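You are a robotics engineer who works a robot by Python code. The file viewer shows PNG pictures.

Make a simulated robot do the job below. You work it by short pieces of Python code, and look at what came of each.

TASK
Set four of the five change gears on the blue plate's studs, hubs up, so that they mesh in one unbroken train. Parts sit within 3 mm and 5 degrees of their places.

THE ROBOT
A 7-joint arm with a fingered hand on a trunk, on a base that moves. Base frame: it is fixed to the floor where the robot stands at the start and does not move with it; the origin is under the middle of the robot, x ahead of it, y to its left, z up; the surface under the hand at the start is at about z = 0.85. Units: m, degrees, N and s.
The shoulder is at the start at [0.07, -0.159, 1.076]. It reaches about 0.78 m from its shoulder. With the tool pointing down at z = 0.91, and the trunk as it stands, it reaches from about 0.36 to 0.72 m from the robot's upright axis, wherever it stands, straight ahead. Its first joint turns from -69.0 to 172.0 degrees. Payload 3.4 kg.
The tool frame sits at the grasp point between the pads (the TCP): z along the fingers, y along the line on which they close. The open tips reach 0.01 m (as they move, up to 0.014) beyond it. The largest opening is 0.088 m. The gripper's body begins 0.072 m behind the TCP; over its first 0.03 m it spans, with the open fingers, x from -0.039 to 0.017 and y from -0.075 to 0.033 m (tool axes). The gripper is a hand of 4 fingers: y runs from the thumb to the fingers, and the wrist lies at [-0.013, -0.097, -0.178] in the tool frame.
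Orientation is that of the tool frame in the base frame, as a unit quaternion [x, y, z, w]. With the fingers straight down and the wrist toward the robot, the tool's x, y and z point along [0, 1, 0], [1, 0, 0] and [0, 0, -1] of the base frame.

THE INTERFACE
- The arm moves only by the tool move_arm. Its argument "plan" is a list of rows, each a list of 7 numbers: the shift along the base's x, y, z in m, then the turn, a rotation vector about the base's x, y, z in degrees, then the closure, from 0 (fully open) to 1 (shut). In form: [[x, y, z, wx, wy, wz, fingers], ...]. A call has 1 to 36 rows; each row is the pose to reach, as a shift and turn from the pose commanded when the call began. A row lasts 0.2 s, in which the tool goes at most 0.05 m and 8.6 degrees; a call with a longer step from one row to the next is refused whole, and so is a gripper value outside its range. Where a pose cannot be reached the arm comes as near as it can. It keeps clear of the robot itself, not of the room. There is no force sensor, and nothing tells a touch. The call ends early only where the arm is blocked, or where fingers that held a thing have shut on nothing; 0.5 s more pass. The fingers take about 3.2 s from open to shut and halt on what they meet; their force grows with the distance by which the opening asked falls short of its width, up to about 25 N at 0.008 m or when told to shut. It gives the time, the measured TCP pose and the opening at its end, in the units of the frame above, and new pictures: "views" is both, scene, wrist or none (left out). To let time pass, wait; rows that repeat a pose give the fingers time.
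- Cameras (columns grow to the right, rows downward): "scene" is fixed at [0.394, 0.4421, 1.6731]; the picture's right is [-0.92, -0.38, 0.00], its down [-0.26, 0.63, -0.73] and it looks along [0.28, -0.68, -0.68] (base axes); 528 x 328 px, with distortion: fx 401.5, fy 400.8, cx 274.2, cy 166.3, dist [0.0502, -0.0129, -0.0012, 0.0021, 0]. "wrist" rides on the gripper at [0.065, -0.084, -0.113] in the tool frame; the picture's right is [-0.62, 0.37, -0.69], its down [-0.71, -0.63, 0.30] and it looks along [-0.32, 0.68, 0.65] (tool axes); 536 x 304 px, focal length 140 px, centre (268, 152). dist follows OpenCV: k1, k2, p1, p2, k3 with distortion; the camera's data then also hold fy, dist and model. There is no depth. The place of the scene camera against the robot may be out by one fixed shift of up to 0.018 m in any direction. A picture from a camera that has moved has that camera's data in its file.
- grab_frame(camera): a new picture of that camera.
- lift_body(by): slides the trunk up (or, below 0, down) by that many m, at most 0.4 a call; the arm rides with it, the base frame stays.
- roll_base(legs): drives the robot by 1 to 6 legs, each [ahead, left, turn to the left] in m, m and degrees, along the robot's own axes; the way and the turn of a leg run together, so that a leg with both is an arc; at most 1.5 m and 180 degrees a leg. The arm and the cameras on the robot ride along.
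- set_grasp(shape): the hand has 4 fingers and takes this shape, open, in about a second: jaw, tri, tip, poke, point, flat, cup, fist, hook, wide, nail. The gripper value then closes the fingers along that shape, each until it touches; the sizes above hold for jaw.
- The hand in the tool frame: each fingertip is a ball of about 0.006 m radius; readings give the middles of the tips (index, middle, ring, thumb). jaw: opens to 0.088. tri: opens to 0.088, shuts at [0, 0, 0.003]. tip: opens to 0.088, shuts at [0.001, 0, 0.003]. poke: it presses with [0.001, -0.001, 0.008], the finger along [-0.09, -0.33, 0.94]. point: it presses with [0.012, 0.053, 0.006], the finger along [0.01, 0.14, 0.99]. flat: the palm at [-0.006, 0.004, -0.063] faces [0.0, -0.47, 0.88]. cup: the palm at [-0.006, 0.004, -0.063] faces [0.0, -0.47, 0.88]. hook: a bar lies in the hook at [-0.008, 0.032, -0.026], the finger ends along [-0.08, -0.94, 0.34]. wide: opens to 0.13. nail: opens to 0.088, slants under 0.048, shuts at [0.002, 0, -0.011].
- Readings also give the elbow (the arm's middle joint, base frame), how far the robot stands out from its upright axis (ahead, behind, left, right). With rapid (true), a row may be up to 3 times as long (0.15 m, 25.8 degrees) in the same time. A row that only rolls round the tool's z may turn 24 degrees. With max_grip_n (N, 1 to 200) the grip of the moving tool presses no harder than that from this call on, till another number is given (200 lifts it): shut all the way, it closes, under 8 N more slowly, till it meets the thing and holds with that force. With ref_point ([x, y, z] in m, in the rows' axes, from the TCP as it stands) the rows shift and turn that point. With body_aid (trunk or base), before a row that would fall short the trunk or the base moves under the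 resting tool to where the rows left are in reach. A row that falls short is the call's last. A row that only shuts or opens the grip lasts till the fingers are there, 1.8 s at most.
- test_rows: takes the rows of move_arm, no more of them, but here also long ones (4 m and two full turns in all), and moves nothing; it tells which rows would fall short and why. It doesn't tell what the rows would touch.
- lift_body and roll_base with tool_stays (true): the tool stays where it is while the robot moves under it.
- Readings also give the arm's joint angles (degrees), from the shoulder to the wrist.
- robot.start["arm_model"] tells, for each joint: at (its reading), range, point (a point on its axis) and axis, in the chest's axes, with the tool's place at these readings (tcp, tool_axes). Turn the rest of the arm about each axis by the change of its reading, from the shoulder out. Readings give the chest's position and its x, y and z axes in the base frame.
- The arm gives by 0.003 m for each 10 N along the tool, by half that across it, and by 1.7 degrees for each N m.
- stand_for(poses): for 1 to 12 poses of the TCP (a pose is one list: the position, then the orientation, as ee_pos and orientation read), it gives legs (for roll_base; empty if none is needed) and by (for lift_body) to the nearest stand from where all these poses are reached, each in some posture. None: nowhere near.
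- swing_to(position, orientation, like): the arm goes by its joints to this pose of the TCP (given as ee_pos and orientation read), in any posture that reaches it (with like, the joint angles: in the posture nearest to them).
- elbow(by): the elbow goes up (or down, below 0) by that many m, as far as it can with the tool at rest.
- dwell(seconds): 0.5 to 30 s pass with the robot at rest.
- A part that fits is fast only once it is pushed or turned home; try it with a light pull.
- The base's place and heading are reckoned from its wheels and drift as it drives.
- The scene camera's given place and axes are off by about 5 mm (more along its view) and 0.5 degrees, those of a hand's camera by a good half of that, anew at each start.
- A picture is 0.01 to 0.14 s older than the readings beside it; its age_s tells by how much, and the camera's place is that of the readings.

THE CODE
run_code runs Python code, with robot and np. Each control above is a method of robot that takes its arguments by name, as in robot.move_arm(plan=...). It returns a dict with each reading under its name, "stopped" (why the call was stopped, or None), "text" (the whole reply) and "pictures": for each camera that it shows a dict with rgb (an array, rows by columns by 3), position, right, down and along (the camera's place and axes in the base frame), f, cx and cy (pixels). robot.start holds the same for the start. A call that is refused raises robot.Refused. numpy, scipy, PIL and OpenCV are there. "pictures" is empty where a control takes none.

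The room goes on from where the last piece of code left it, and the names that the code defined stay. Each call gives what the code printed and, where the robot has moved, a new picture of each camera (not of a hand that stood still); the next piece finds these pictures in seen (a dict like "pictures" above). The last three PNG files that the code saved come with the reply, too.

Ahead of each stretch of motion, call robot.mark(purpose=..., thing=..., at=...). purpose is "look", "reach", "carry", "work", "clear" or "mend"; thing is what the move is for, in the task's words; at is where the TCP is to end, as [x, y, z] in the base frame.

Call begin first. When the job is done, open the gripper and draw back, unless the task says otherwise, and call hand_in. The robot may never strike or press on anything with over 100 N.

Request:
begin()

```text
The code runs in /workdir/runs/start0.
t: 0.0
ee_pos: [0.3636, -0.4123, 1.1414]
orientation: [0.708, 0.707, 0.001, 0.001]
width: 0.0875
shape: jaw
fingertips: [[0.0049, 0.0479, 0.0017], [-0.0086, 0.0499, 0.0029], [-0.0233, 0.0498, 0.0001], [-0.0004, -0.0496, 0.0012]]
joint angles: [151.9, -10.4, -79.5, 100.4, -113.3, 80.5, 94.2]
elbow: [0.2075, -0.1376, 1.3228]
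trunk travel left (down, up): [-0.698, 0.142]
robot x, y, heading: [0.0011, -0.0008, 0.0]
stands out: [0.428, 0.225, 0.221, 0.462]
chest position: [0.0002, -0.0017, 1.076]
chest axes: [[1.0, 0.0, -0.0002], [0.0, 1.0, 0.0012], [0.0002, -0.0012, 1.0]]
at 0 s; pictures: scene, wrist
```

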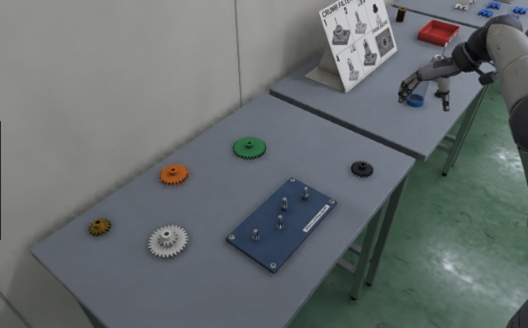

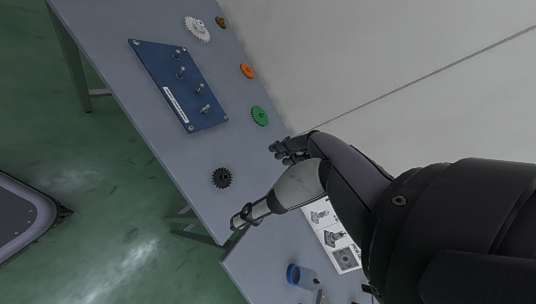

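```python
import cv2, json
from PIL import Image
S=robot.start
print({k:v for k,v in S.items() if k not in('pictures',)})
for k,p in S['pictures'].items():
    print(k,{a:b for a,b in p.items() if a!='rgb'})
sc=S['pictures']['scene']; wr=S['pictures']['wrist']
def crop(p,x0,y0,x1,y1,s,name):
    im=p['rgb'] if isinstance(p,dict) else p
    c=cv2.resize(np.ascontiguousarray(im[y0:y1,x0:x1]),None,fx=s,fy=s,interpolation=cv2.INTER_CUBIC)
    Image.fromarray(np.clip(c,0,255).astype(np.uint8)).save(name)
crop(sc,70,120,390,290,4,'a.png')
crop(sc,215,165,350,280,8,'b.png')
crop(wr,110,0,300,200,5,'c.png')
```

```text
{'stopped': None, 'text': 't: 0.0\nee_pos: [0.3636, -0.4123, 1.1414]\norientation: [0.708, 0.707, 0.001, 0.001]\nwidth: 0.0875\nshape: jaw\nfingertips: [[0.0049, 0.0479, 0.0017], [-0.0086, 0.0499, 0.0029], [-0.0233, 0.0498, 0.0001], [-0.0004, -0.0496, 0.0012]]\njoint angles: [151.9, -10.4, -79.5, 100.4, -113.3, 80.5, 94.2]\nelbow: [0.2075, -0.1376, 1.3228]\ntrunk travel left (down, up): [-0.698, 0.142]\nrobot x, y, heading: [0.0011, -0.0008, 0.0]\nstands out: [0.428, 0.225, 0.221, 0.462]\nchest position: [0.0002, -0.0017, 1.076]\nchest axes: [[1.0, 0.0, -0.0002], [0.0, 1.0, 0.0012], [0.0002, -0.0012, 1.0]]', 't': 0.0, 'ee_pos': [0.3636, -0.4123, 1.1414], 'orientation': [0.708, 0.707, 0.001, 0.001], 'width': 0.0875, 'shape': 'jaw', 'fingertips': [[0.0049, 0.0479, 0.0017], [-0.0086, 0.0499, 0.0029], [-0.0233, 0.0498, 0.0001], [-0.0004, -0.0496, 0.0012]], 'joint angles': [151.9, -10.4, -79.5, 100.4, -113.3, 80.5, 94.2], 'elbow': [0.2075, -0.1376, 1.3228], 'trunk travel left (down, up)': [-0.698, 0.142], 'robot x, y, heading': [0.0011, -0.0008, 0.0], 'stands out': [0.428, 0.225, 0.221, 0.462], 'chest position': [0.0002, -0.0017, 1.076], 'chest axes': [[1.0, 0.0, -0.0002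], [0.0, 1.0, 0.0012], [0.0002, -0.0012, 1.0]], 'arm_model': {'at': [151.92, -10.45, -79.47, 100.42, -113.32, 80.53, 94.19], 'range': [[-66.0, 170.0], [-23.0, 147.0], [-147.0, 147.0], [2.0, 144.0], [-164.0, 164.0], [-115.0, 115.0], [-172.0, 172.0]], 'point': [[0.0697, -0.0908, 0.0004], [0.0697, -0.1575, 0.0005], [0.1086, -0.1422, 0.0733], [0.2062, -0.1341, 0.2452], [0.2352, -0.226, 0.262], [0.2664, -0.4215, 0.2449], [0.2996, -0.4216, 0.2011]], 'axis': [[0.0, -1.0, 0.0012], [0.8824, -0.0006, -0.4705], [0.4627, 0.1824, 0.8676], [0.852, 0.1792, -0.492], [0.1575, -0.9838, -0.0856], [0.7958, 0.0751, 0.6009], [0.6026, -0.0014, -0.798]], 'slides': [False, False, False, False, False, False, False], 'tcp': [0.3635, -0.4092, 0.0672], 'tool_axes': [[-0.0008, 1.0, -0.0023], [1.0, 0.0008, 0.001], [0.001, -0.0023, -1.0]]}}
scene {'position': array([0.394 , 0.4421, 1.6731]), 'right': array([-0.9242, -0.382 ,  0.    ]), 'down': array([-0.2606,  0.6306, -0.7311]), 'along': array([ 0.2792, -0.6757, -0.6823]), 'f': 401.5, 'cx': 274.2, 'cy': 166.3, 'fy': 400.8, 'dist': array([ 0.0502, -0.0129, -0.0012,  0.0021,  0.    ]), 'model': 'radial', 'age_s': 0.02}
wrist {'position': array([ 0.2809, -0.3485,  1.2544]), 'right': array([ 0.3689, -0.6203,  0.6923]), 'down': array([-0.6297, -0.7146, -0.3047]), 'along': array([ 0.6837, -0.3235, -0.6541]), 'f': 139.9, 'cx': 268.0, 'cy': 152.0, 'age_s': 0.048}
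at 0 s; pictures: a.png, b.png, c.png
```

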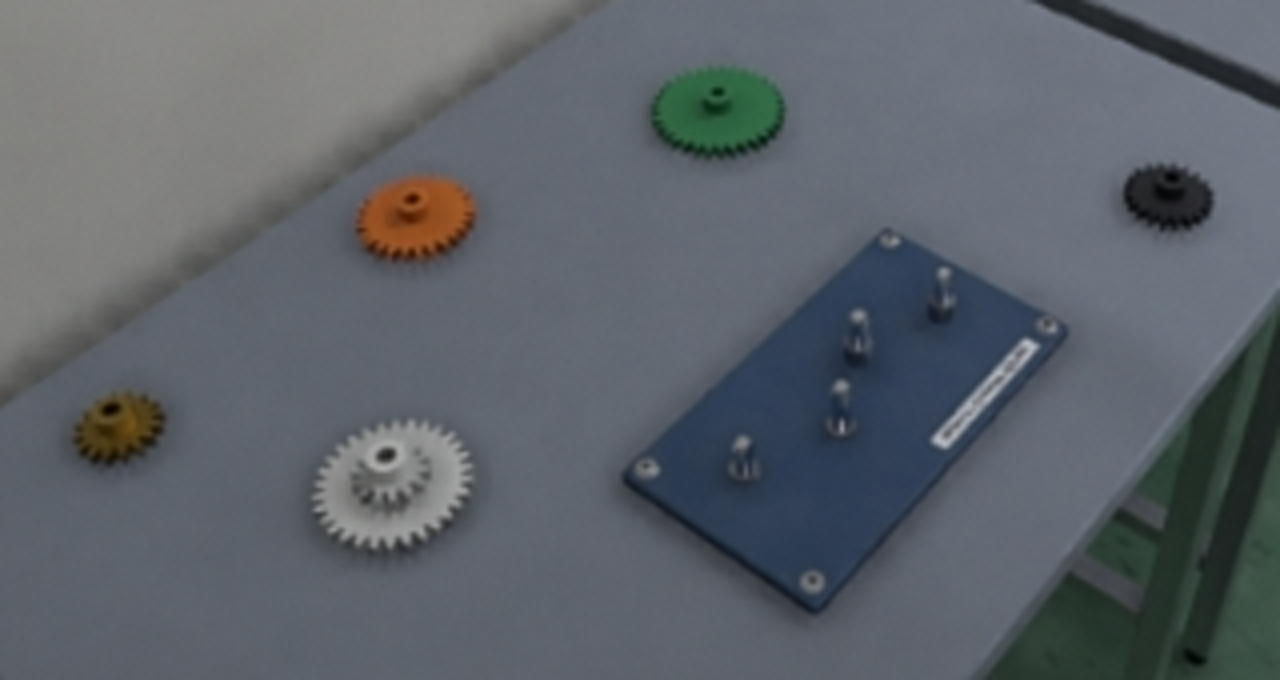

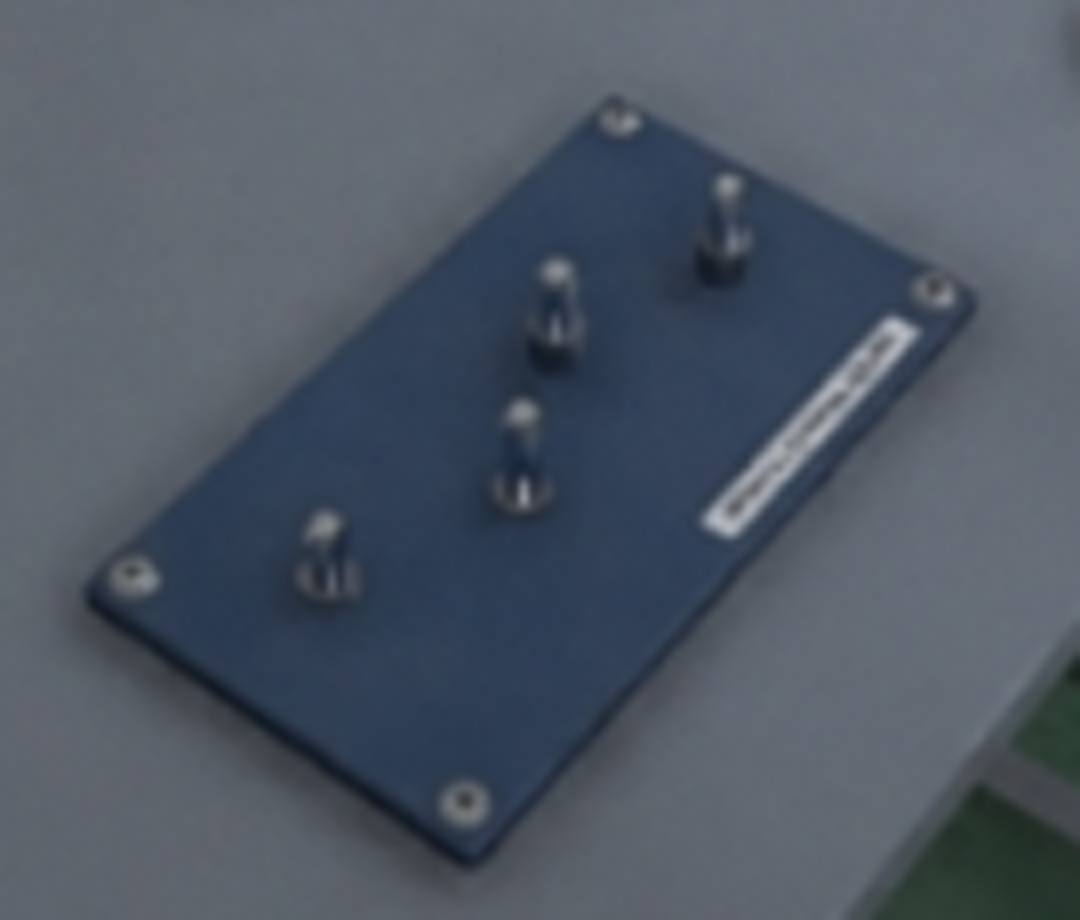

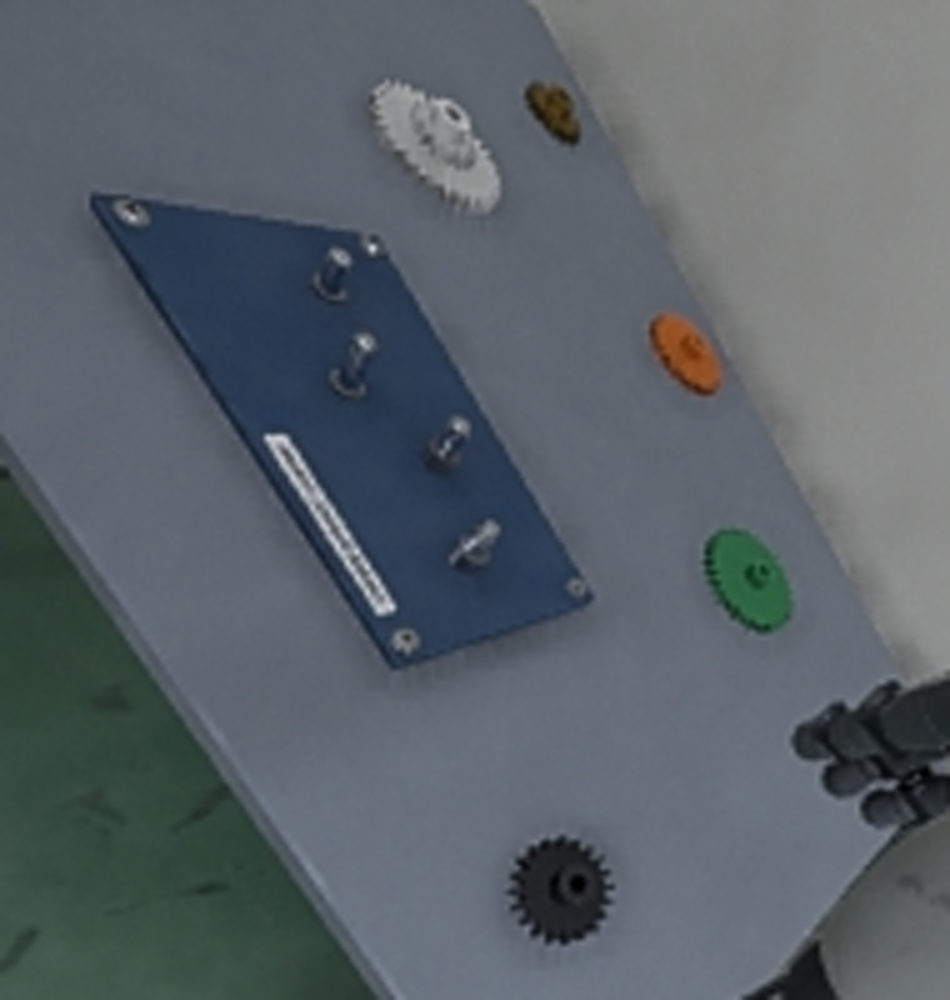

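```python
from scipy.spatial.transform import Rotation as Rot
from scipy.optimize import least_squares
def K(p): return np.array([[p['f'],0,p['cx']],[0,p.get('fy',p['f']),p['cy']],[0,0,1.]])
def Rc(p):
    M=np.array([p['right'],p['down'],p['along']]); u,s,v=np.linalg.svd(M); return u@v
def ray(p,uv):
    n=cv2.undistortPoints(np.array(uv,float).reshape(-1,1,2),K(p),np.array(p.get('dist',np.zeros(5)),float)).reshape(-1,2)
    d=np.c_[n,np.ones(len(n))]@Rc(p); d/=np.linalg.norm(d,axis=1)[:,None]
    return d if len(d)>1 else d[0]
def proj(p,X):
    X=np.array(X,float); sh=X.shape
    c=(X.reshape(-1,3)-p['position'])@Rc(p).T
    x=c[:,0]/c[:,2]; y=c[:,1]/c[:,2]
    if 'dist' in p:
        k1,k2,p1,p2,k3=p['dist']; r2=x*x+y*y; g=1+k1*r2+k2*r2**2+k3*r2**3
        x,y=x*g+2*p1*x*y+p2*(r2+2*x*x), y*g+p1*(r2+2*y*y)+2*p2*x*y
    return np.c_[p['f']*x+p['cx'],p.get('fy',p['f'])*y+p['cy']].reshape(sh[:-1]+(2,))
def onz(p,uv,z):
    d=ray(p,uv); return p['position']+d*((z-p['position'][2])/d[...,2])[...,None]
def tri(obs):
    A=np.zeros((3,3));b=np.zeros(3)
    for p,uv in obs:
        d=ray(p,uv);M=np.eye(3)-np.outer(d,d);A+=M;b+=M@p['position']
    X=np.linalg.solve(A,b)
    return X,[np.round(proj(p,X)-uv,2) for p,uv in obs]
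def un(x,y,x0,y0,s): return np.array([x0+(x+.5)/s-.5,y0+(y+.5)/s-.5])
A_=lambda x,y:un(x,y,70,120,4); B_=lambda x,y:un(x,y,215,165,8); C_=lambda x,y:un(x,y,110,0,5)
pts0={'sA':(B_(325,523),C_(339,257)),'sB':(B_(522,410),C_(365,342)),'sC':(B_(556,269),C_(459,426)),'sD':(B_(729,185),C_(490,529)),
'c1':(B_(133,575),C_(373,245)),'c2':(B_(465,802),C_(132,211)),'c3':(B_(934,290),C_(405,639)),'c4':(B_(620,120),C_(577,586)),
'white':(A_(386,455),C_(453,114)),'black':(A_(1171,177),C_(577,884)),'green':(A_(717,92),C_(763,571)),'orange':(A_(412,199),C_(696,346)),'brass':(A_(111,409),C_(563,103))}
np.set_printoptions(precision=4,suppress=True,linewidth=160)
for k,(a,b) in pts0.items(): print(k,*tri([(sc,a),(wr,b)]))
def ortho(p,cx,cy,z,hw,hh,res):
    # picture up = +x, right = -y
    ys=cy-np.arange(-hw,hw,res); xs=cx-np.arange(-hh,hh,res)
    Y,X=np.meshgrid(ys,xs); uv=proj(p,np.stack([X,Y,np.full_like(X,z)],-1)).astype(np.float32)
    return cv2.remap(p['rgb'],uv[...,0],uv[...,1],cv2.INTER_CUBIC)
Image.fromarray(ortho(sc,0.65,-0.1,0.86,0.5,0.35,0.0008)).save('a.png')
Image.fromarray(ortho(wr,0.65,-0.1,0.86,0.5,0.35,0.0008)).save('b.png')
```

```text
sA [ 0.6645 -0.1014  0.8872] [array([1.64, 2.46]), array([ 2.54, -0.39])]
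sB [ 0.6221 -0.1567  0.8992] [array([1.6 , 2.32]), array([ 2.55, -0.47])]
sC [ 0.6343 -0.2159  0.8986] [array([1.44, 2.3 ]), array([ 2.32, -0.53])]
sD [ 0.5956 -0.274   0.8984] [array([1.3 , 2.01]), array([ 2.11, -0.57])]
c1 [ 0.722  -0.0796  0.8607] [array([1.24, 2.  ]), array([ 1.82, -0.28])]
c2 [ 0.5947 -0.0443  0.8607] [array([1.69, 1.98]), array([ 2.67, -0.22])]
c3 [ 0.5256 -0.2918  0.8585] [array([1.57, 1.82]), array([ 2.28, -0.76])]
c4 [ 0.6536 -0.3271  0.8581] [array([0.98, 1.79]), array([ 1.59, -0.44])]
white [ 0.8624 -0.0122  0.8833] [array([1.18, 2.41]), array([ 1.74, -0.27])]
black [ 0.4821 -0.4605  0.8659] [array([1.37, 1.75]), array([ 2.03, -0.95])]
green [ 0.8333 -0.4185  0.8671] [array([0.56, 1.96]), array([ 1.33, -0.29])]
orange [ 0.9842 -0.2227  0.8664] [array([0.88, 2.69]), array([ 1.61, -0.37])]
brass [1.0517 0.0143 0.8666] [array([1.19, 2.96]), array([ 1.68, -0.34])]
at 0 s; pictures: a.png, b.png
```

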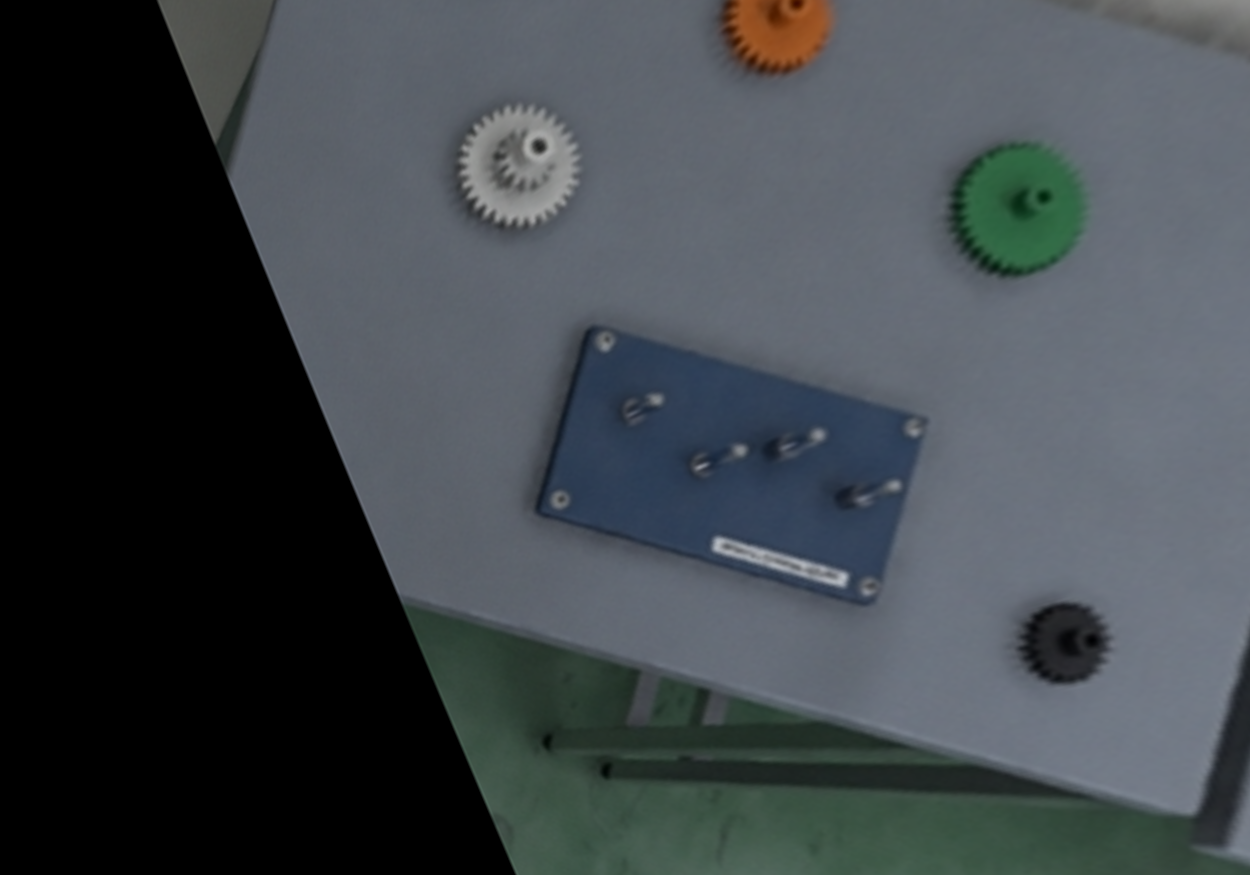

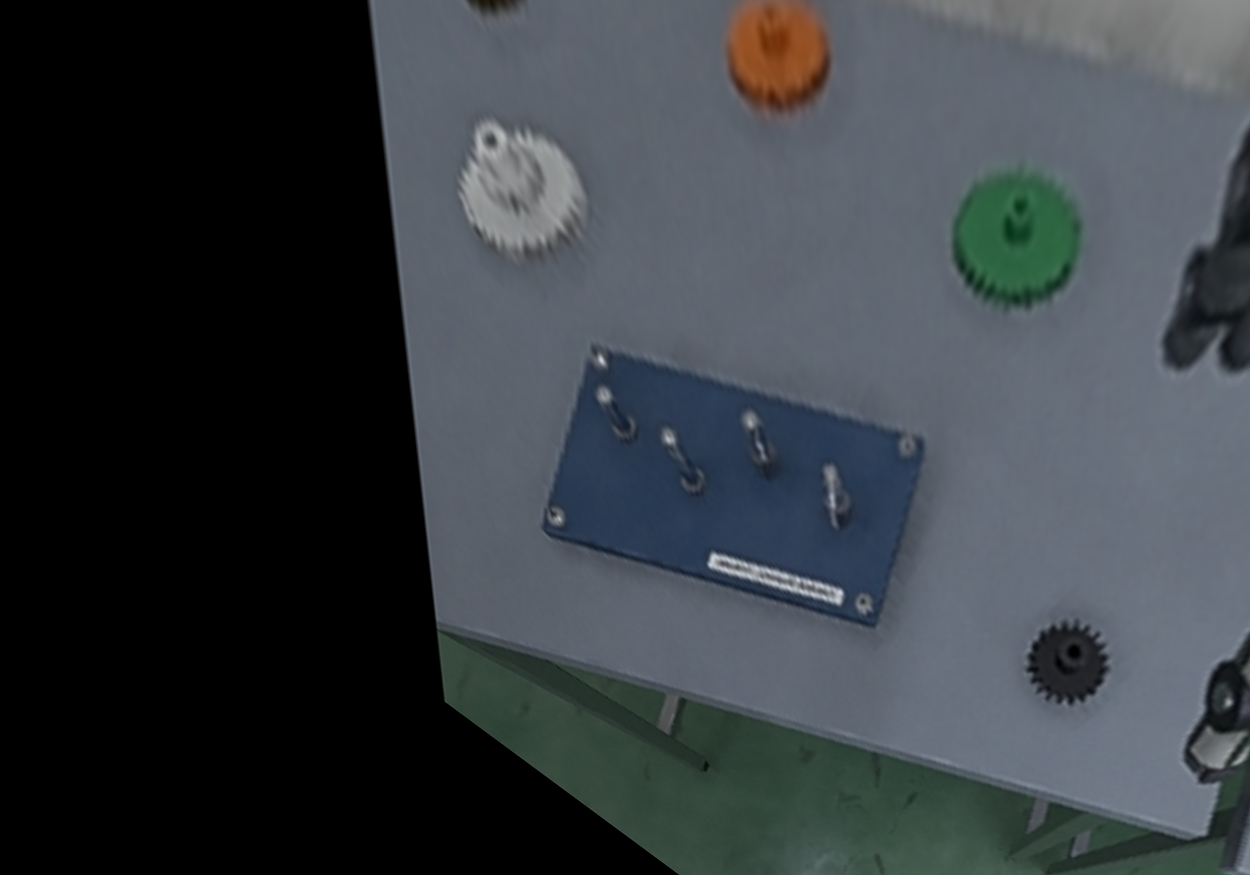

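```python
def grab(cam,n=8):
    ps=[robot.grab_frame(camera=cam)['pictures'][cam] for i in range(n)]
    p=dict(ps[-1]); p['rgbf']=np.mean([q['rgb'].astype(np.float32) for q in ps],0); p['rgb']=np.round(p['rgbf']).astype(np.uint8)
    p['sd']=float(np.std([q['rgb'].astype(np.float32) for q in ps],0).mean())
    return p
r=robot.grab_frame(camera='scene'); print(r.keys(), r['text'])
sc0=grab('scene',12); wr0=grab('wrist',12); print(sc0['sd'],wr0['sd'], wr0['position'])
G={'white':(168,241),'black':(362,169),'green':(249,147.5),'orange':(173.5,173.5),'brass':(99.5,226.5)}
tiles=[]
for k,uv in G.items():
    c=onz(sc0,uv,0.85); print(k,c)
    t=ortho(sc0,c[0],c[1],0.85,0.06,0.06,0.0003).astype(float)
    t=(t-t.min())/(t.max()-t.min()); tiles.append((t**0.75*255).astype(np.uint8))
tiles.append(tiles[0]*0)
Image.fromarray(np.vstack([np.hstack(tiles[:3]),np.hstack(tiles[3:])])).save('a.png')
Image.fromarray(ortho(sc0,0.63,-0.19,0.86,0.17,0.13,0.0003)).save('b.png')
crop(sc0,290,0,528,170,5,'c.png')
```

```text
dict_keys(['stopped', 'text', 'taken', 'pictures']) taken
0.7172167897224426 4.1539459228515625 [ 0.2809 -0.3485  1.2544]
white [ 0.8715 -0.0184  0.85  ]
black [ 0.4852 -0.4617  0.85  ]
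green [ 0.8379 -0.4232  0.85  ]
orange [ 0.9929 -0.2309  0.85  ]
brass [1.0593 0.009  0.85  ]
at 0 s; pictures: a.png, b.png, c.png
```

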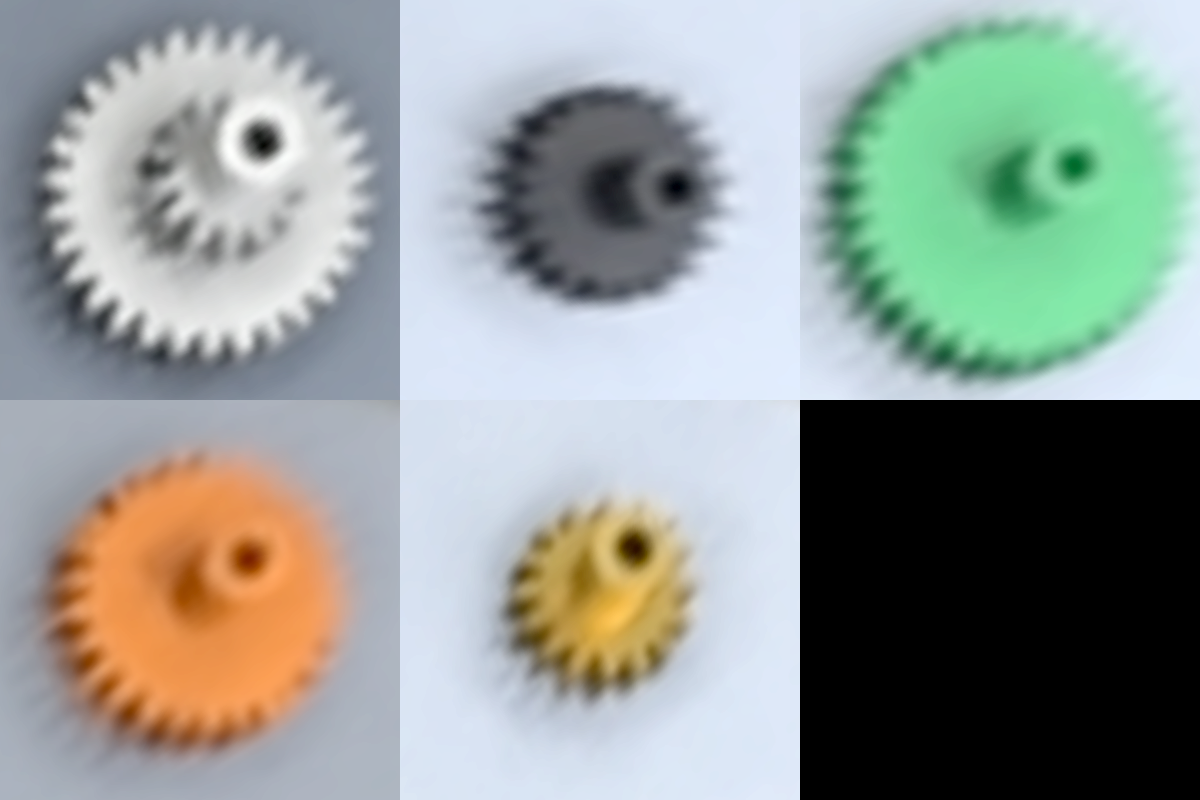

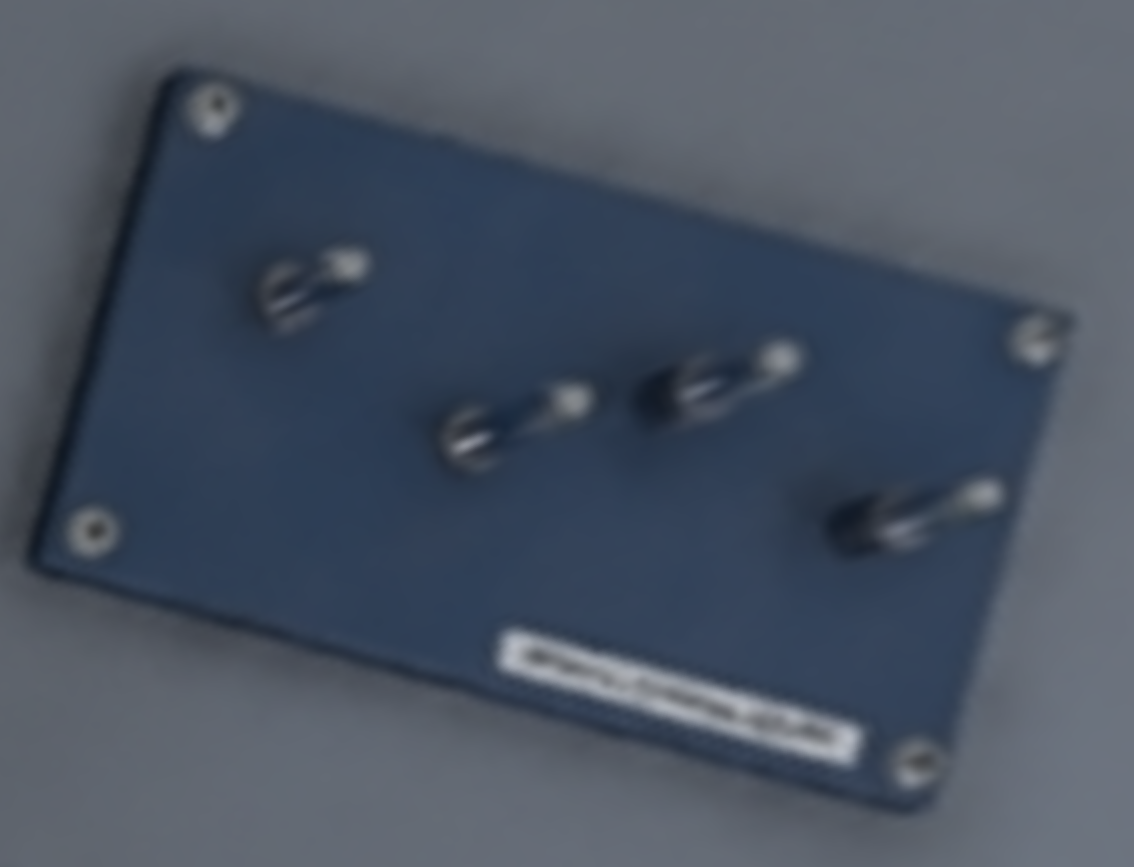

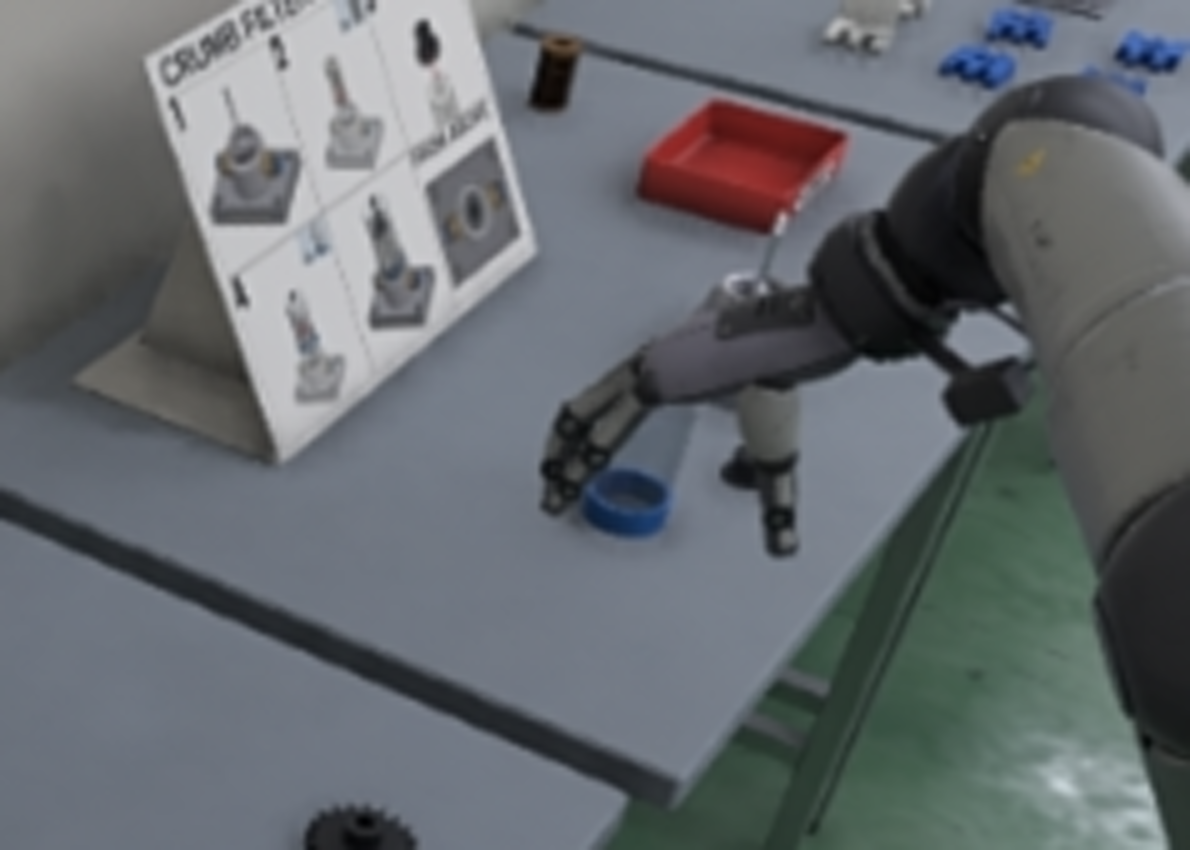

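```python
from scipy.ndimage import map_coordinates, gaussian_filter
from scipy.optimize import minimize
def samp(p,X):
    uv=proj(p,X); im=p.get('rgbf',p['rgb']).astype(np.float32)
    return np.stack([map_coordinates(im[...,c],[uv[...,1],uv[...,0]],order=1,mode='nearest') for c in range(3)],-1)
th=np.linspace(0,2*np.pi,720,endpoint=False)
def ring(c,r,z): return np.stack([c[0]+r*np.cos(th),c[1]+r*np.sin(th),np.full_like(th,z)],-1)
R0={'white':.046,'black':.031,'green':.05,'orange':.04,'brass':.024}
for k,uv in G.items():
    c=onz(sc0,uv,0.85); best={}
    for dx in np.arange(-.004,.0041,.001):
        for dy in np.arange(-.004,.0041,.001):
            F=np.abs(np.fft.rfft(np.mean([samp(sc0,ring(c+[dx,dy,0],R0[k]+dr,.85)).mean(-1) for dr in(-.001,0,.001)],0)))/720
            for n in range(10,45):
                if F[n]>best.get(n,(0,))[0]: best[n]=(round(F[n],2),round(dx,3),round(dy,3))
    print(k,sorted(best.items(),key=lambda t:-t[1][0])[:4])
# table edges
for uv in [(31,249),(268,94),(416,159),(286,327),(103,327)]: print(uv,onz(sc0,uv,.845))
q0=[.7071,.7071,0,0]
print(robot.stand_for(poses=[[1.05,0.014,0.87]+q0,[0.86,-.012,.88]+q0,[.984,-.22,.87]+q0,[.66,-.1,.89]+q0,[.596,-.274,.9]+q0]))
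print(robot.stand_for(poses=[[1.05,0.014,0.87]+q0]))
print(robot.stand_for(poses=[[0.86,-.012,.88]+q0]))
crop(wr0,0,0,536,304,2.5,'a.png');crop(sc0,0,0,528,328,2.5,'b.png')
```

```text
white [(30, (np.float32(10.13), np.float64(0.002), np.float64(-0.003))), (29, (np.float32(6.59), np.float64(0.0), np.float64(-0.002))), (31, (np.float32(6.0), np.float64(0.004), np.float64(-0.001))), (28, (np.float32(4.79), np.float64(-0.001), np.float64(0.0)))]
black [(21, (np.float32(2.1), np.float64(0.004), np.float64(-0.001))), (19, (np.float32(2.01), np.float64(0.002), np.float64(-0.004))), (20, (np.float32(1.85), np.float64(0.004), np.float64(-0.004))), (22, (np.float32(1.77), np.float64(0.002), np.float64(0.0)))]
green [(32, (np.float32(1.75), np.float64(0.001), np.float64(-0.004))), (31, (np.float32(1.65), np.float64(-0.001), np.float64(-0.004))), (33, (np.float32(1.3), np.float64(0.004), np.float64(-0.004))), (30, (np.float32(1.28), np.float64(-0.002), np.float64(-0.002)))]
orange [(25, (np.float32(2.84), np.float64(0.001), np.float64(-0.001))), (26, (np.float32(2.79), np.float64(0.002), np.float64(-0.003))), (24, (np.float32(2.45), np.float64(-0.001), np.float64(0.001))), (27, (np.float32(2.16), np.float64(0.002), np.float64(-0.004)))]
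brass [(15, (np.float32(3.91), np.float64(0.002), np.float64(-0.001))), (14, (np.float32(2.73), np.float64(0.0), np.float64(0.0))), (16, (np.float32(2.69), np.float64(0.003), np.float64(-0.004))), (13, (np.float32(2.38), np.float64(-0.003), np.float64(-0.001)))]
(31, 249) [1.1695 0.1244 0.845 ]
(268, 94) [ 0.9059 -0.7357  0.845 ]
(416, 159) [ 0.3447 -0.5736  0.845 ]
(286, 327) [0.5205 0.0717 0.845 ]
(103, 327) [0.876  0.2166 0.845 ]
{'stopped': None, 'text': 'legs: [[0.3, 0.0, 0.0], [0.0, 0.0, 60.0]]\nby: -0.2', 'legs': [[0.3, 0.0, 0.0], [0.0, 0.0, 60.0]], 'by': -0.2, 'pictures': {}}
{'stopped': None, 'text': 'legs: [[0.375, 0.0, 0.0], [0.0, 0.0, 30.0]]\nby: 0.0', 'legs': [[0.375, 0.0, 0.0], [0.0, 0.0, 30.0]], 'by': 0.0, 'pictures': {}}
{'stopped': None, 'text': 'legs: [[0.3, 0.0, 0.0]]\nby: 0.0', 'legs': [[0.3, 0.0, 0.0]], 'by': 0.0, 'pictures': {}}
at 0 s; pictures: scene, wrist, a.png, b.png
```

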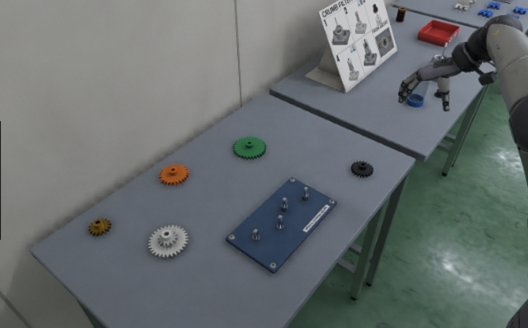

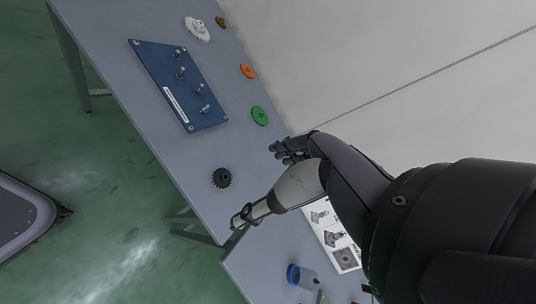

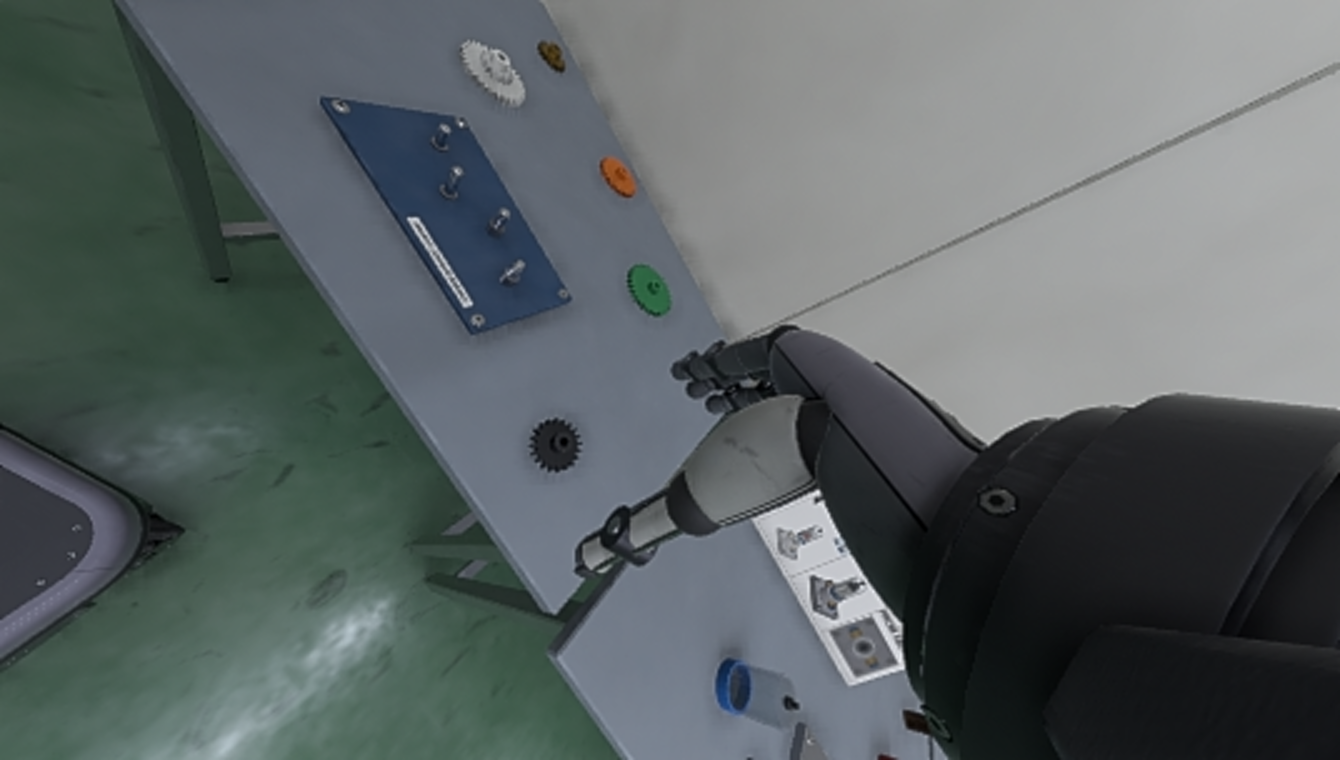

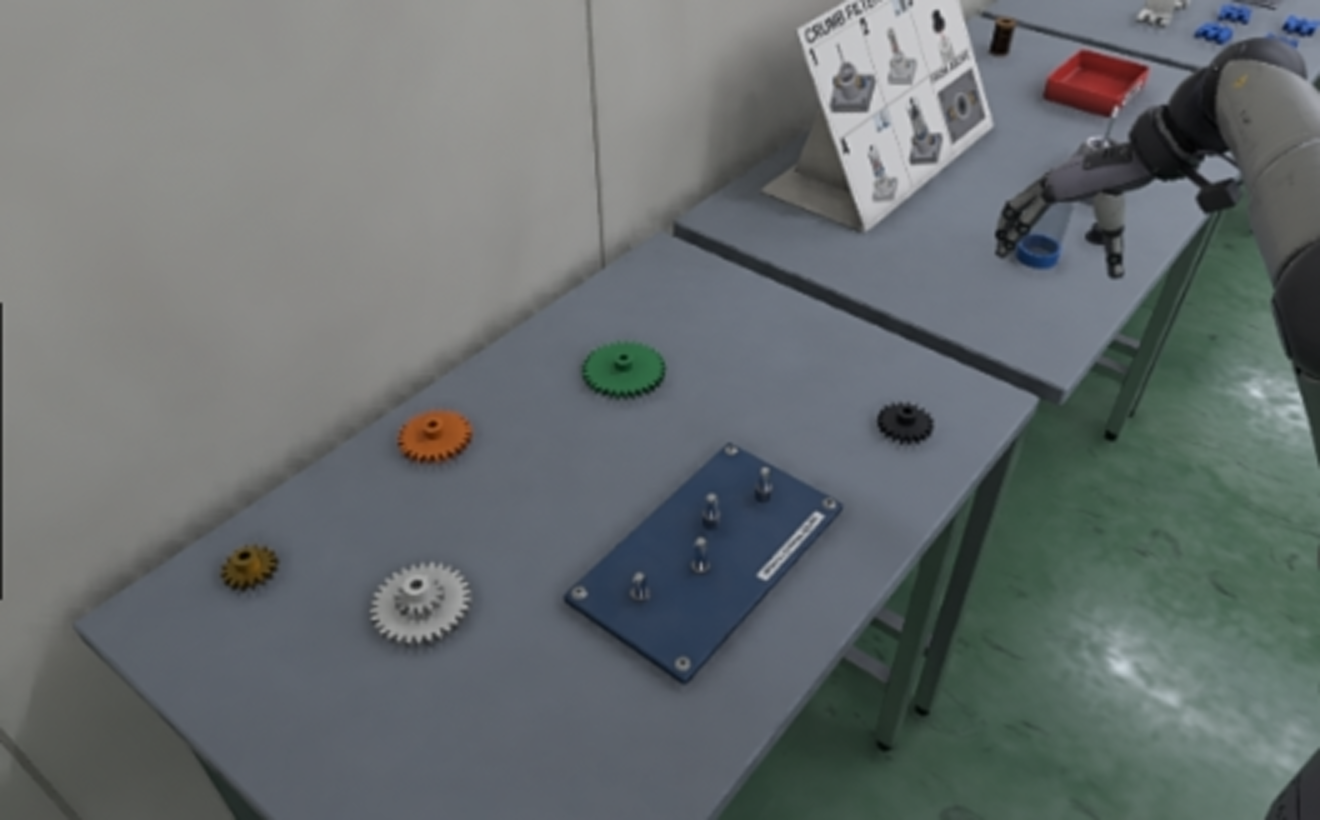

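```python
AM=S['arm_model']; q_at=np.array(AM['at']); rng=np.array(AM['range']); PT=np.array(AM['point']); AX=np.array(AM['axis']); AX/=np.linalg.norm(AX,axis=1)[:,None]
def fk(q):
    R=np.eye(3);t=np.zeros(3);P=[]
    for i in range(7):
        P.append(R@PT[i]+t)
        Ri=Rot.from_rotvec(AX[i]*np.radians(q[i]-q_at[i])).as_matrix()
        t=R@(PT[i]-Ri@PT[i])+t; R=R@Ri
    return R@np.array(AM['tcp'])+t, R@np.array(AM['tool_axes']).T, np.array(P)
RD=np.array([[0,1,0],[1,0,0],[0,0,-1.]])
def Rz(a): return Rot.from_euler('z',a,degrees=True).as_matrix()
def ik(p,R,q0):
    mid=rng.mean(1); half=(rng[:,1]-rng[:,0])/2
    def f(q):
        a,b,_=fk(q); return np.r_[(a-p)*1000,Rot.from_matrix(b@R.T).as_rotvec()*200,0.3*((q-mid)/half)**5]
    s=least_squares(f,np.clip(q0,rng[:,0]+1,rng[:,1]-1),bounds=(rng[:,0],rng[:,1]),max_nfev=60)
    return s.x,np.linalg.norm(s.fun[:6])
for uv in [(0,170),(58,203),(74,211),(55,225),(0,267)]: print(uv,onz(wr0,uv,0.0),onz(wr0,uv,.2))
for uv in [(88,112),(170,231),(165,217)]: print('leg',uv,onz(wr0,uv,0.0))
for uv in [(353,299),(369,285)]: print('leg',uv,onz(sc0,uv,0.0))
T={'white':(.862,-.012,.88),'brass':(1.052,.014,.865),'orange':(.984,-.223,.865),'black':(.482,-.46,.865),'A':(.6645,-.101,.885),'B':(.622,-.157,.90),'C':(.634,-.216,.9),'D':(.596,-.274,.9)}
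def study(bx,by,hd,cz,yaws):
    print('stand',bx,by,hd,cz)
    for k,p in T.items():
        pl=Rz(-hd)@(np.array(p)-[bx,by,cz]); s=k.ljust(7)
        for y in yaws:
            q,e=ik(pl,Rz(y-hd)@RD,q_at)
            m=np.minimum(q-rng[:,0],rng[:,1]-q)
            s+=f' {y}:'+(f'{m.min():3.0f}(j{m.argmin()+1})' if e<1 else '  --   ')
        print(s)
study(.27,.09,60,1.076,[-80,-60,-40,-20,0,20,40])
study(.29,.17,30,1.076,[-80,-60,-40,-20,0,20,40])
study(.29,.17,30,1.2,[-80,-60,-40,-20,0,20,40])
```

```text
(0, 170) [0.2163 0.1315 0.    ] [0.2266 0.0549 0.2   ]
(58, 203) [ 0.2117 -0.1073  0.    ] [ 0.2227 -0.1457  0.2   ]
(74, 211) [ 0.2137 -0.1792  0.    ] [ 0.2244 -0.2062  0.2   ]
(55, 225) [ 0.1422 -0.1819  0.    ] [ 0.1643 -0.2085  0.2   ]
(0, 267) [-0.023  -0.1926  0.    ] [ 0.0254 -0.2175  0.2   ]
leg (88, 112) [0.6158 0.2356 0.    ]
leg (170, 231) [ 0.3476 -0.6284  0.    ]
leg (165, 217) [ 0.3958 -0.5396  0.    ]
leg (353, 299) [ 0.4188 -0.5416  0.    ]
leg (369, 285) [ 0.3682 -0.6384  0.    ]
stand 0.27 0.09 60 1.076
white   -80: 30(j1) -60:  --    -40: 25(j4) -20: 23(j4) 0: 25(j4) 20: 30(j4) 40: 37(j4)
brass   -80:  --    -60: 41(j4) -40:  --    -20: 12(j7) 0: 44(j7) 20: 52(j4) 40: 35(j4)
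orange  -80: 36(j1) -60: 32(j1) -40: 16(j7) -20: 46(j7) 0: 48(j4) 20: 25(j4) 40:  --   
black   -80: 13(j3) -60: 20(j3) -40: 20(j6) -20: 14(j6) 0:  9(j6) 20:  --    40:  --   
A       -80:  --    -60:  --    -40:  --    -20:  --    0:  --    20:  6(j4) 40: 13(j4)
B       -80:  --    -60:  --    -40:  --    -20:  --    0:  5(j4) 20: 13(j4) 40: 15(j6)
C       -80:  5(j4) -60:  4(j4) -40:  6(j4) -20: 12(j4) 0: 18(j3) 20: 15(j6) 40:  8(j6)
D       -80: 11(j4) -60: 12(j4) -40: 14(j3) -20: 10(j3) 0:  4(j6) 20:  --    40:  --   
stand 0.29 0.17 30 1.076
white   -80: 29(j2) -60:  --    -40: 16(j2) -20: 25(j2) 0: 27(j2) 20: 32(j2) 40: 37(j1)
brass   -80:  --    -60: 31(j4) -40:  --    -20:  8(j7) 0: 38(j2) 20: 45(j2) 40: 21(j4)
orange  -80: 33(j4) -60:  --    -40: 11(j7) -20: 42(j7) 0: 43(j4) 20:  --    40:  --   
black   -80: 40(j3) -60: 33(j3) -40: 31(j3) -20: 20(j6) 0: 10(j6) 20:  9(j6) 40:  --   
A       -80:  --    -60:  --    -40:  --    -20:  --    0:  --    20:  7(j4) 40: 14(j4)
B       -80:  --    -60:  --    -40:  --    -20:  --    0:  6(j4) 20: 13(j4) 40: 21(j4)
C       -80:  6(j4) -60:  5(j4) -40:  7(j4) -20: 12(j4) 0: 19(j4) 20: 28(j4) 40: 25(j6)
D       -80: 12(j4) -60: 12(j4) -40: 16(j4) -20: 22(j4) 0: 29(j6) 20: 23(j6) 40: 19(j6)
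stand 0.29 0.17 30 1.2
white   -80: 31(j2) -60: 23(j2) -40: 21(j2) -20: 33(j4) 0: 34(j4) 20: 39(j4) 40: 46(j1)
brass   -80:  --    -60:  --    -40: 33(j4) -20:  2(j7) 0: 40(j7) 20: 28(j4) 40:  --   
orange  -80:  --    -60:  --    -40:  7(j7) -20: 39(j4) 0: 21(j4) 20:  --    40:  --   
black   -80: 38(j1) -60: 43(j1) -40: 49(j6) -20: 37(j6) 0: 28(j6) 20:  --    40:  --   
A       -80:  6(j4) -60:  2(j4) -40:  1(j4) -20:  3(j4) 0:  8(j4) 20: 14(j4) 40: 21(j4)
B       -80:  3(j4) -60:  1(j4) -40:  2(j4) -20:  6(j4) 0: 12(j4) 20: 19(j4) 40: 27(j4)
C       -80: 12(j4) -60: 11(j4) -40: 13(j4) -20: 18(j4) 0: 25(j4) 20: 33(j4) 40: 35(j6)
D       -80: 18(j4) -60: 18(j4) -40: 22(j4) -20: 28(j4) 0: 36(j4) 20: 32(j6) 40: 29(j6)
at 0 s; pictures: none, as the robot has not moved
```

```python
def tr(bx,by,hd,dz,seq):
    rows=[]
    for k,y,up in seq:
        pl=Rz(-hd)@(np.array(T[k])+[0,0,up]-[bx,by,dz])
        rows.append(list(pl-np.array(S['ee_pos']))+[0,0,y-hd,0])
    try:
        r=robot.test_rows(plan=[[float(v) for v in r] for r in rows]); print(r['text'])
    except robot.Refused as e: print('ref',e)
for dz in (0,0.08):
    print('dz',dz)
    tr(.28,.17,30,dz,[('white',20,0),('white',20,.08),('B',30,.06),('B',30,0),('B',30,.08),('brass',10,.06),('brass',10,0),('brass',10,.08),('A',30,.06),('A',30,0),('A',42,0),('A',18,0)])
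    tr(.28,.17,30,dz,[('A',30,.08),('orange',-15,.08),('orange',-15,0),('orange',-15,.08),('C',20,.06),('C',20,0),('C',20,.08),('black',-20,.06),('black',-20,0),('black',-20,.08),('D',10,.06),('D',10,0)])
study(.28,.17,30,1.156,[-30,-15,0,15,30,45,60])
study(.28,.17,22,1.156,[-30,-15,0,15,30,45,60])
```

```text
dz 0
every row is in reach
fingertips at the last pose, as now bent (base frame): [[0.247, -0.431, 0.884], [0.245, -0.445, 0.883], [0.242, -0.458, 0.886], [0.149, -0.415, 0.885]]
every row is in reach
fingertips at the last pose, as now bent (base frame): [[0.1, -0.553, 0.899], [0.096, -0.567, 0.898], [0.091, -0.58, 0.901], [0.005, -0.524, 0.9]]
dz 0.08
every row is in reach
fingertips at the last pose, as now bent (base frame): [[0.247, -0.431, 0.804], [0.245, -0.445, 0.803], [0.242, -0.458, 0.806], [0.149, -0.415, 0.805]]
every row is in reach
fingertips at the last pose, as now bent (base frame): [[0.1, -0.553, 0.819], [0.096, -0.567, 0.818], [0.091, -0.58, 0.821], [0.005, -0.524, 0.82]]
stand 0.28 0.17 30 1.156
white   -30: 32(j2) -15: 32(j4) 0: 33(j4) 15: 37(j4) 30: 41(j1) 45: 45(j1) 60: 49(j2)
brass   -30:  --    -15: 10(j7) 0: 36(j7) 15: 34(j4) 30:  --    45:  --    60:  --   
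orange  -30: 24(j7) -15: 39(j4) 0: 25(j4) 15:  --    30:  --    45:  --    60:  --   
black   -30: 38(j6) -15: 30(j6) 0: 21(j6) 15:  --    30:  --    45:  --    60:  --   
A       -30:  --    -15:  1(j4) 0:  5(j4) 15: 10(j4) 30: 15(j4) 45: 21(j4) 60: 26(j4)
B       -30:  0(j4) -15:  4(j4) 0:  9(j4) 15: 15(j4) 30: 20(j4) 45: 26(j4) 60: 31(j4)
C       -30: 13(j4) -15: 17(j4) 0: 22(j4) 15: 29(j4) 30: 33(j6) 45: 31(j6) 60: 29(j6)
D       -30: 22(j4) -15: 27(j4) 0: 33(j4) 15: 30(j6) 30: 27(j6) 45: 25(j6) 60: 23(j6)
stand 0.28 0.17 22 1.156
white   -30: 24(j2) -15: 30(j2) 0: 34(j2) 15: 35(j2) 30: 36(j2) 45: 38(j2) 60: 39(j2)
brass   -30: 25(j4) -15:  --    0: 23(j7) 15: 15(j4) 30:  --    45:  --    60:  --   
orange  -30: 17(j7) -15: 35(j4) 0: 19(j4) 15:  --    30:  --    45:  --    60:  --   
black   -30: 42(j1) -15: 34(j6) 0: 27(j6) 15: 21(j6) 30:  --    45:  --    60:  --   
A       -30:  --    -15:  1(j4) 0:  4(j4) 15:  9(j4) 30: 14(j4) 45: 20(j4) 60: 26(j4)
B       -30:  --    -15:  2(j4) 0:  7(j4) 15: 12(j4) 30: 18(j4) 45: 24(j4) 60: 29(j4)
C       -30: 11(j4) -15: 15(j4) 0: 20(j4) 15: 26(j4) 30: 32(j4) 45: 35(j6) 60: 33(j6)
D       -30: 19(j4) -15: 24(j4) 0: 30(j4) 15: 35(j6) 30: 33(j6) 45: 30(j6) 60: 28(j6)
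at 0 s; pictures: scene, wrist
```

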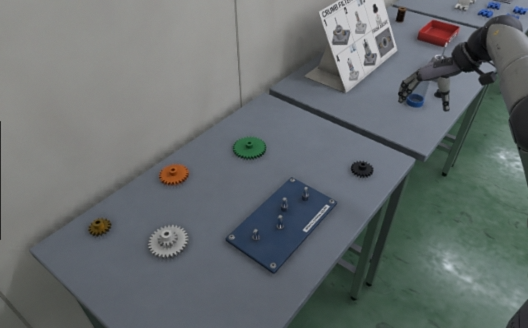

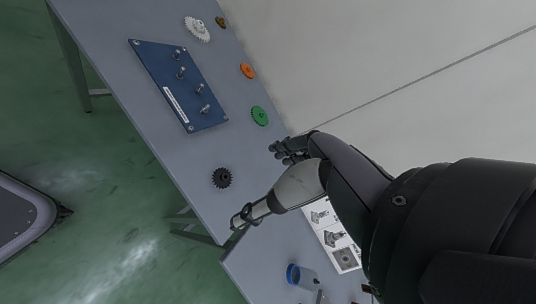

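```python
robot.mark(purpose='reach',thing='white compound change gear',at=[0.862,-0.012,0.88])
r=robot.roll_base(legs=[[0.318,0.093,30.0]]); print(r['text'])
V={'0':dict(r=S,w=wr0,s=sc0)}
def snap(name,r,n=10):
    V[name]=dict(r=r,w=grab('wrist',n),s=grab('scene',3)); return V[name]
v=snap('1',r)
crop(v['w'],0,0,536,304,2.5,'a.png');crop(v['s'],0,0,528,328,2.5,'b.png')
```

```text
t: 2.5
ee_pos: [0.7914, -0.0057, 1.141]
orientation: [0.496, 0.868, 0.001, 0.0]
width: 0.0874
shape: jaw
fingertips: [[0.0049, 0.0479, 0.0017], [-0.0086, 0.0499, 0.0029], [-0.0233, 0.0498, 0.0001], [-0.0004, -0.0496, 0.0012]]
joint angles: [151.9, -10.4, -79.5, 100.3, -113.4, 80.6, 94.3]
elbow: [0.5165, 0.155, 1.3216]
trunk travel left (down, up): [-0.698, 0.142]
robot x, y, heading: [0.2699, 0.1674, 30.3]
stands out: [0.429, 0.248, 0.264, 0.463]
chest position: [0.2709, 0.1663, 1.0756]
chest axes: [[0.8633, 0.5047, -0.0008], [-0.5047, 0.8633, 0.001], [0.0012, -0.0004, 1.0]]
at 3 s; pictures: scene, wrist, a.png, b.png
```

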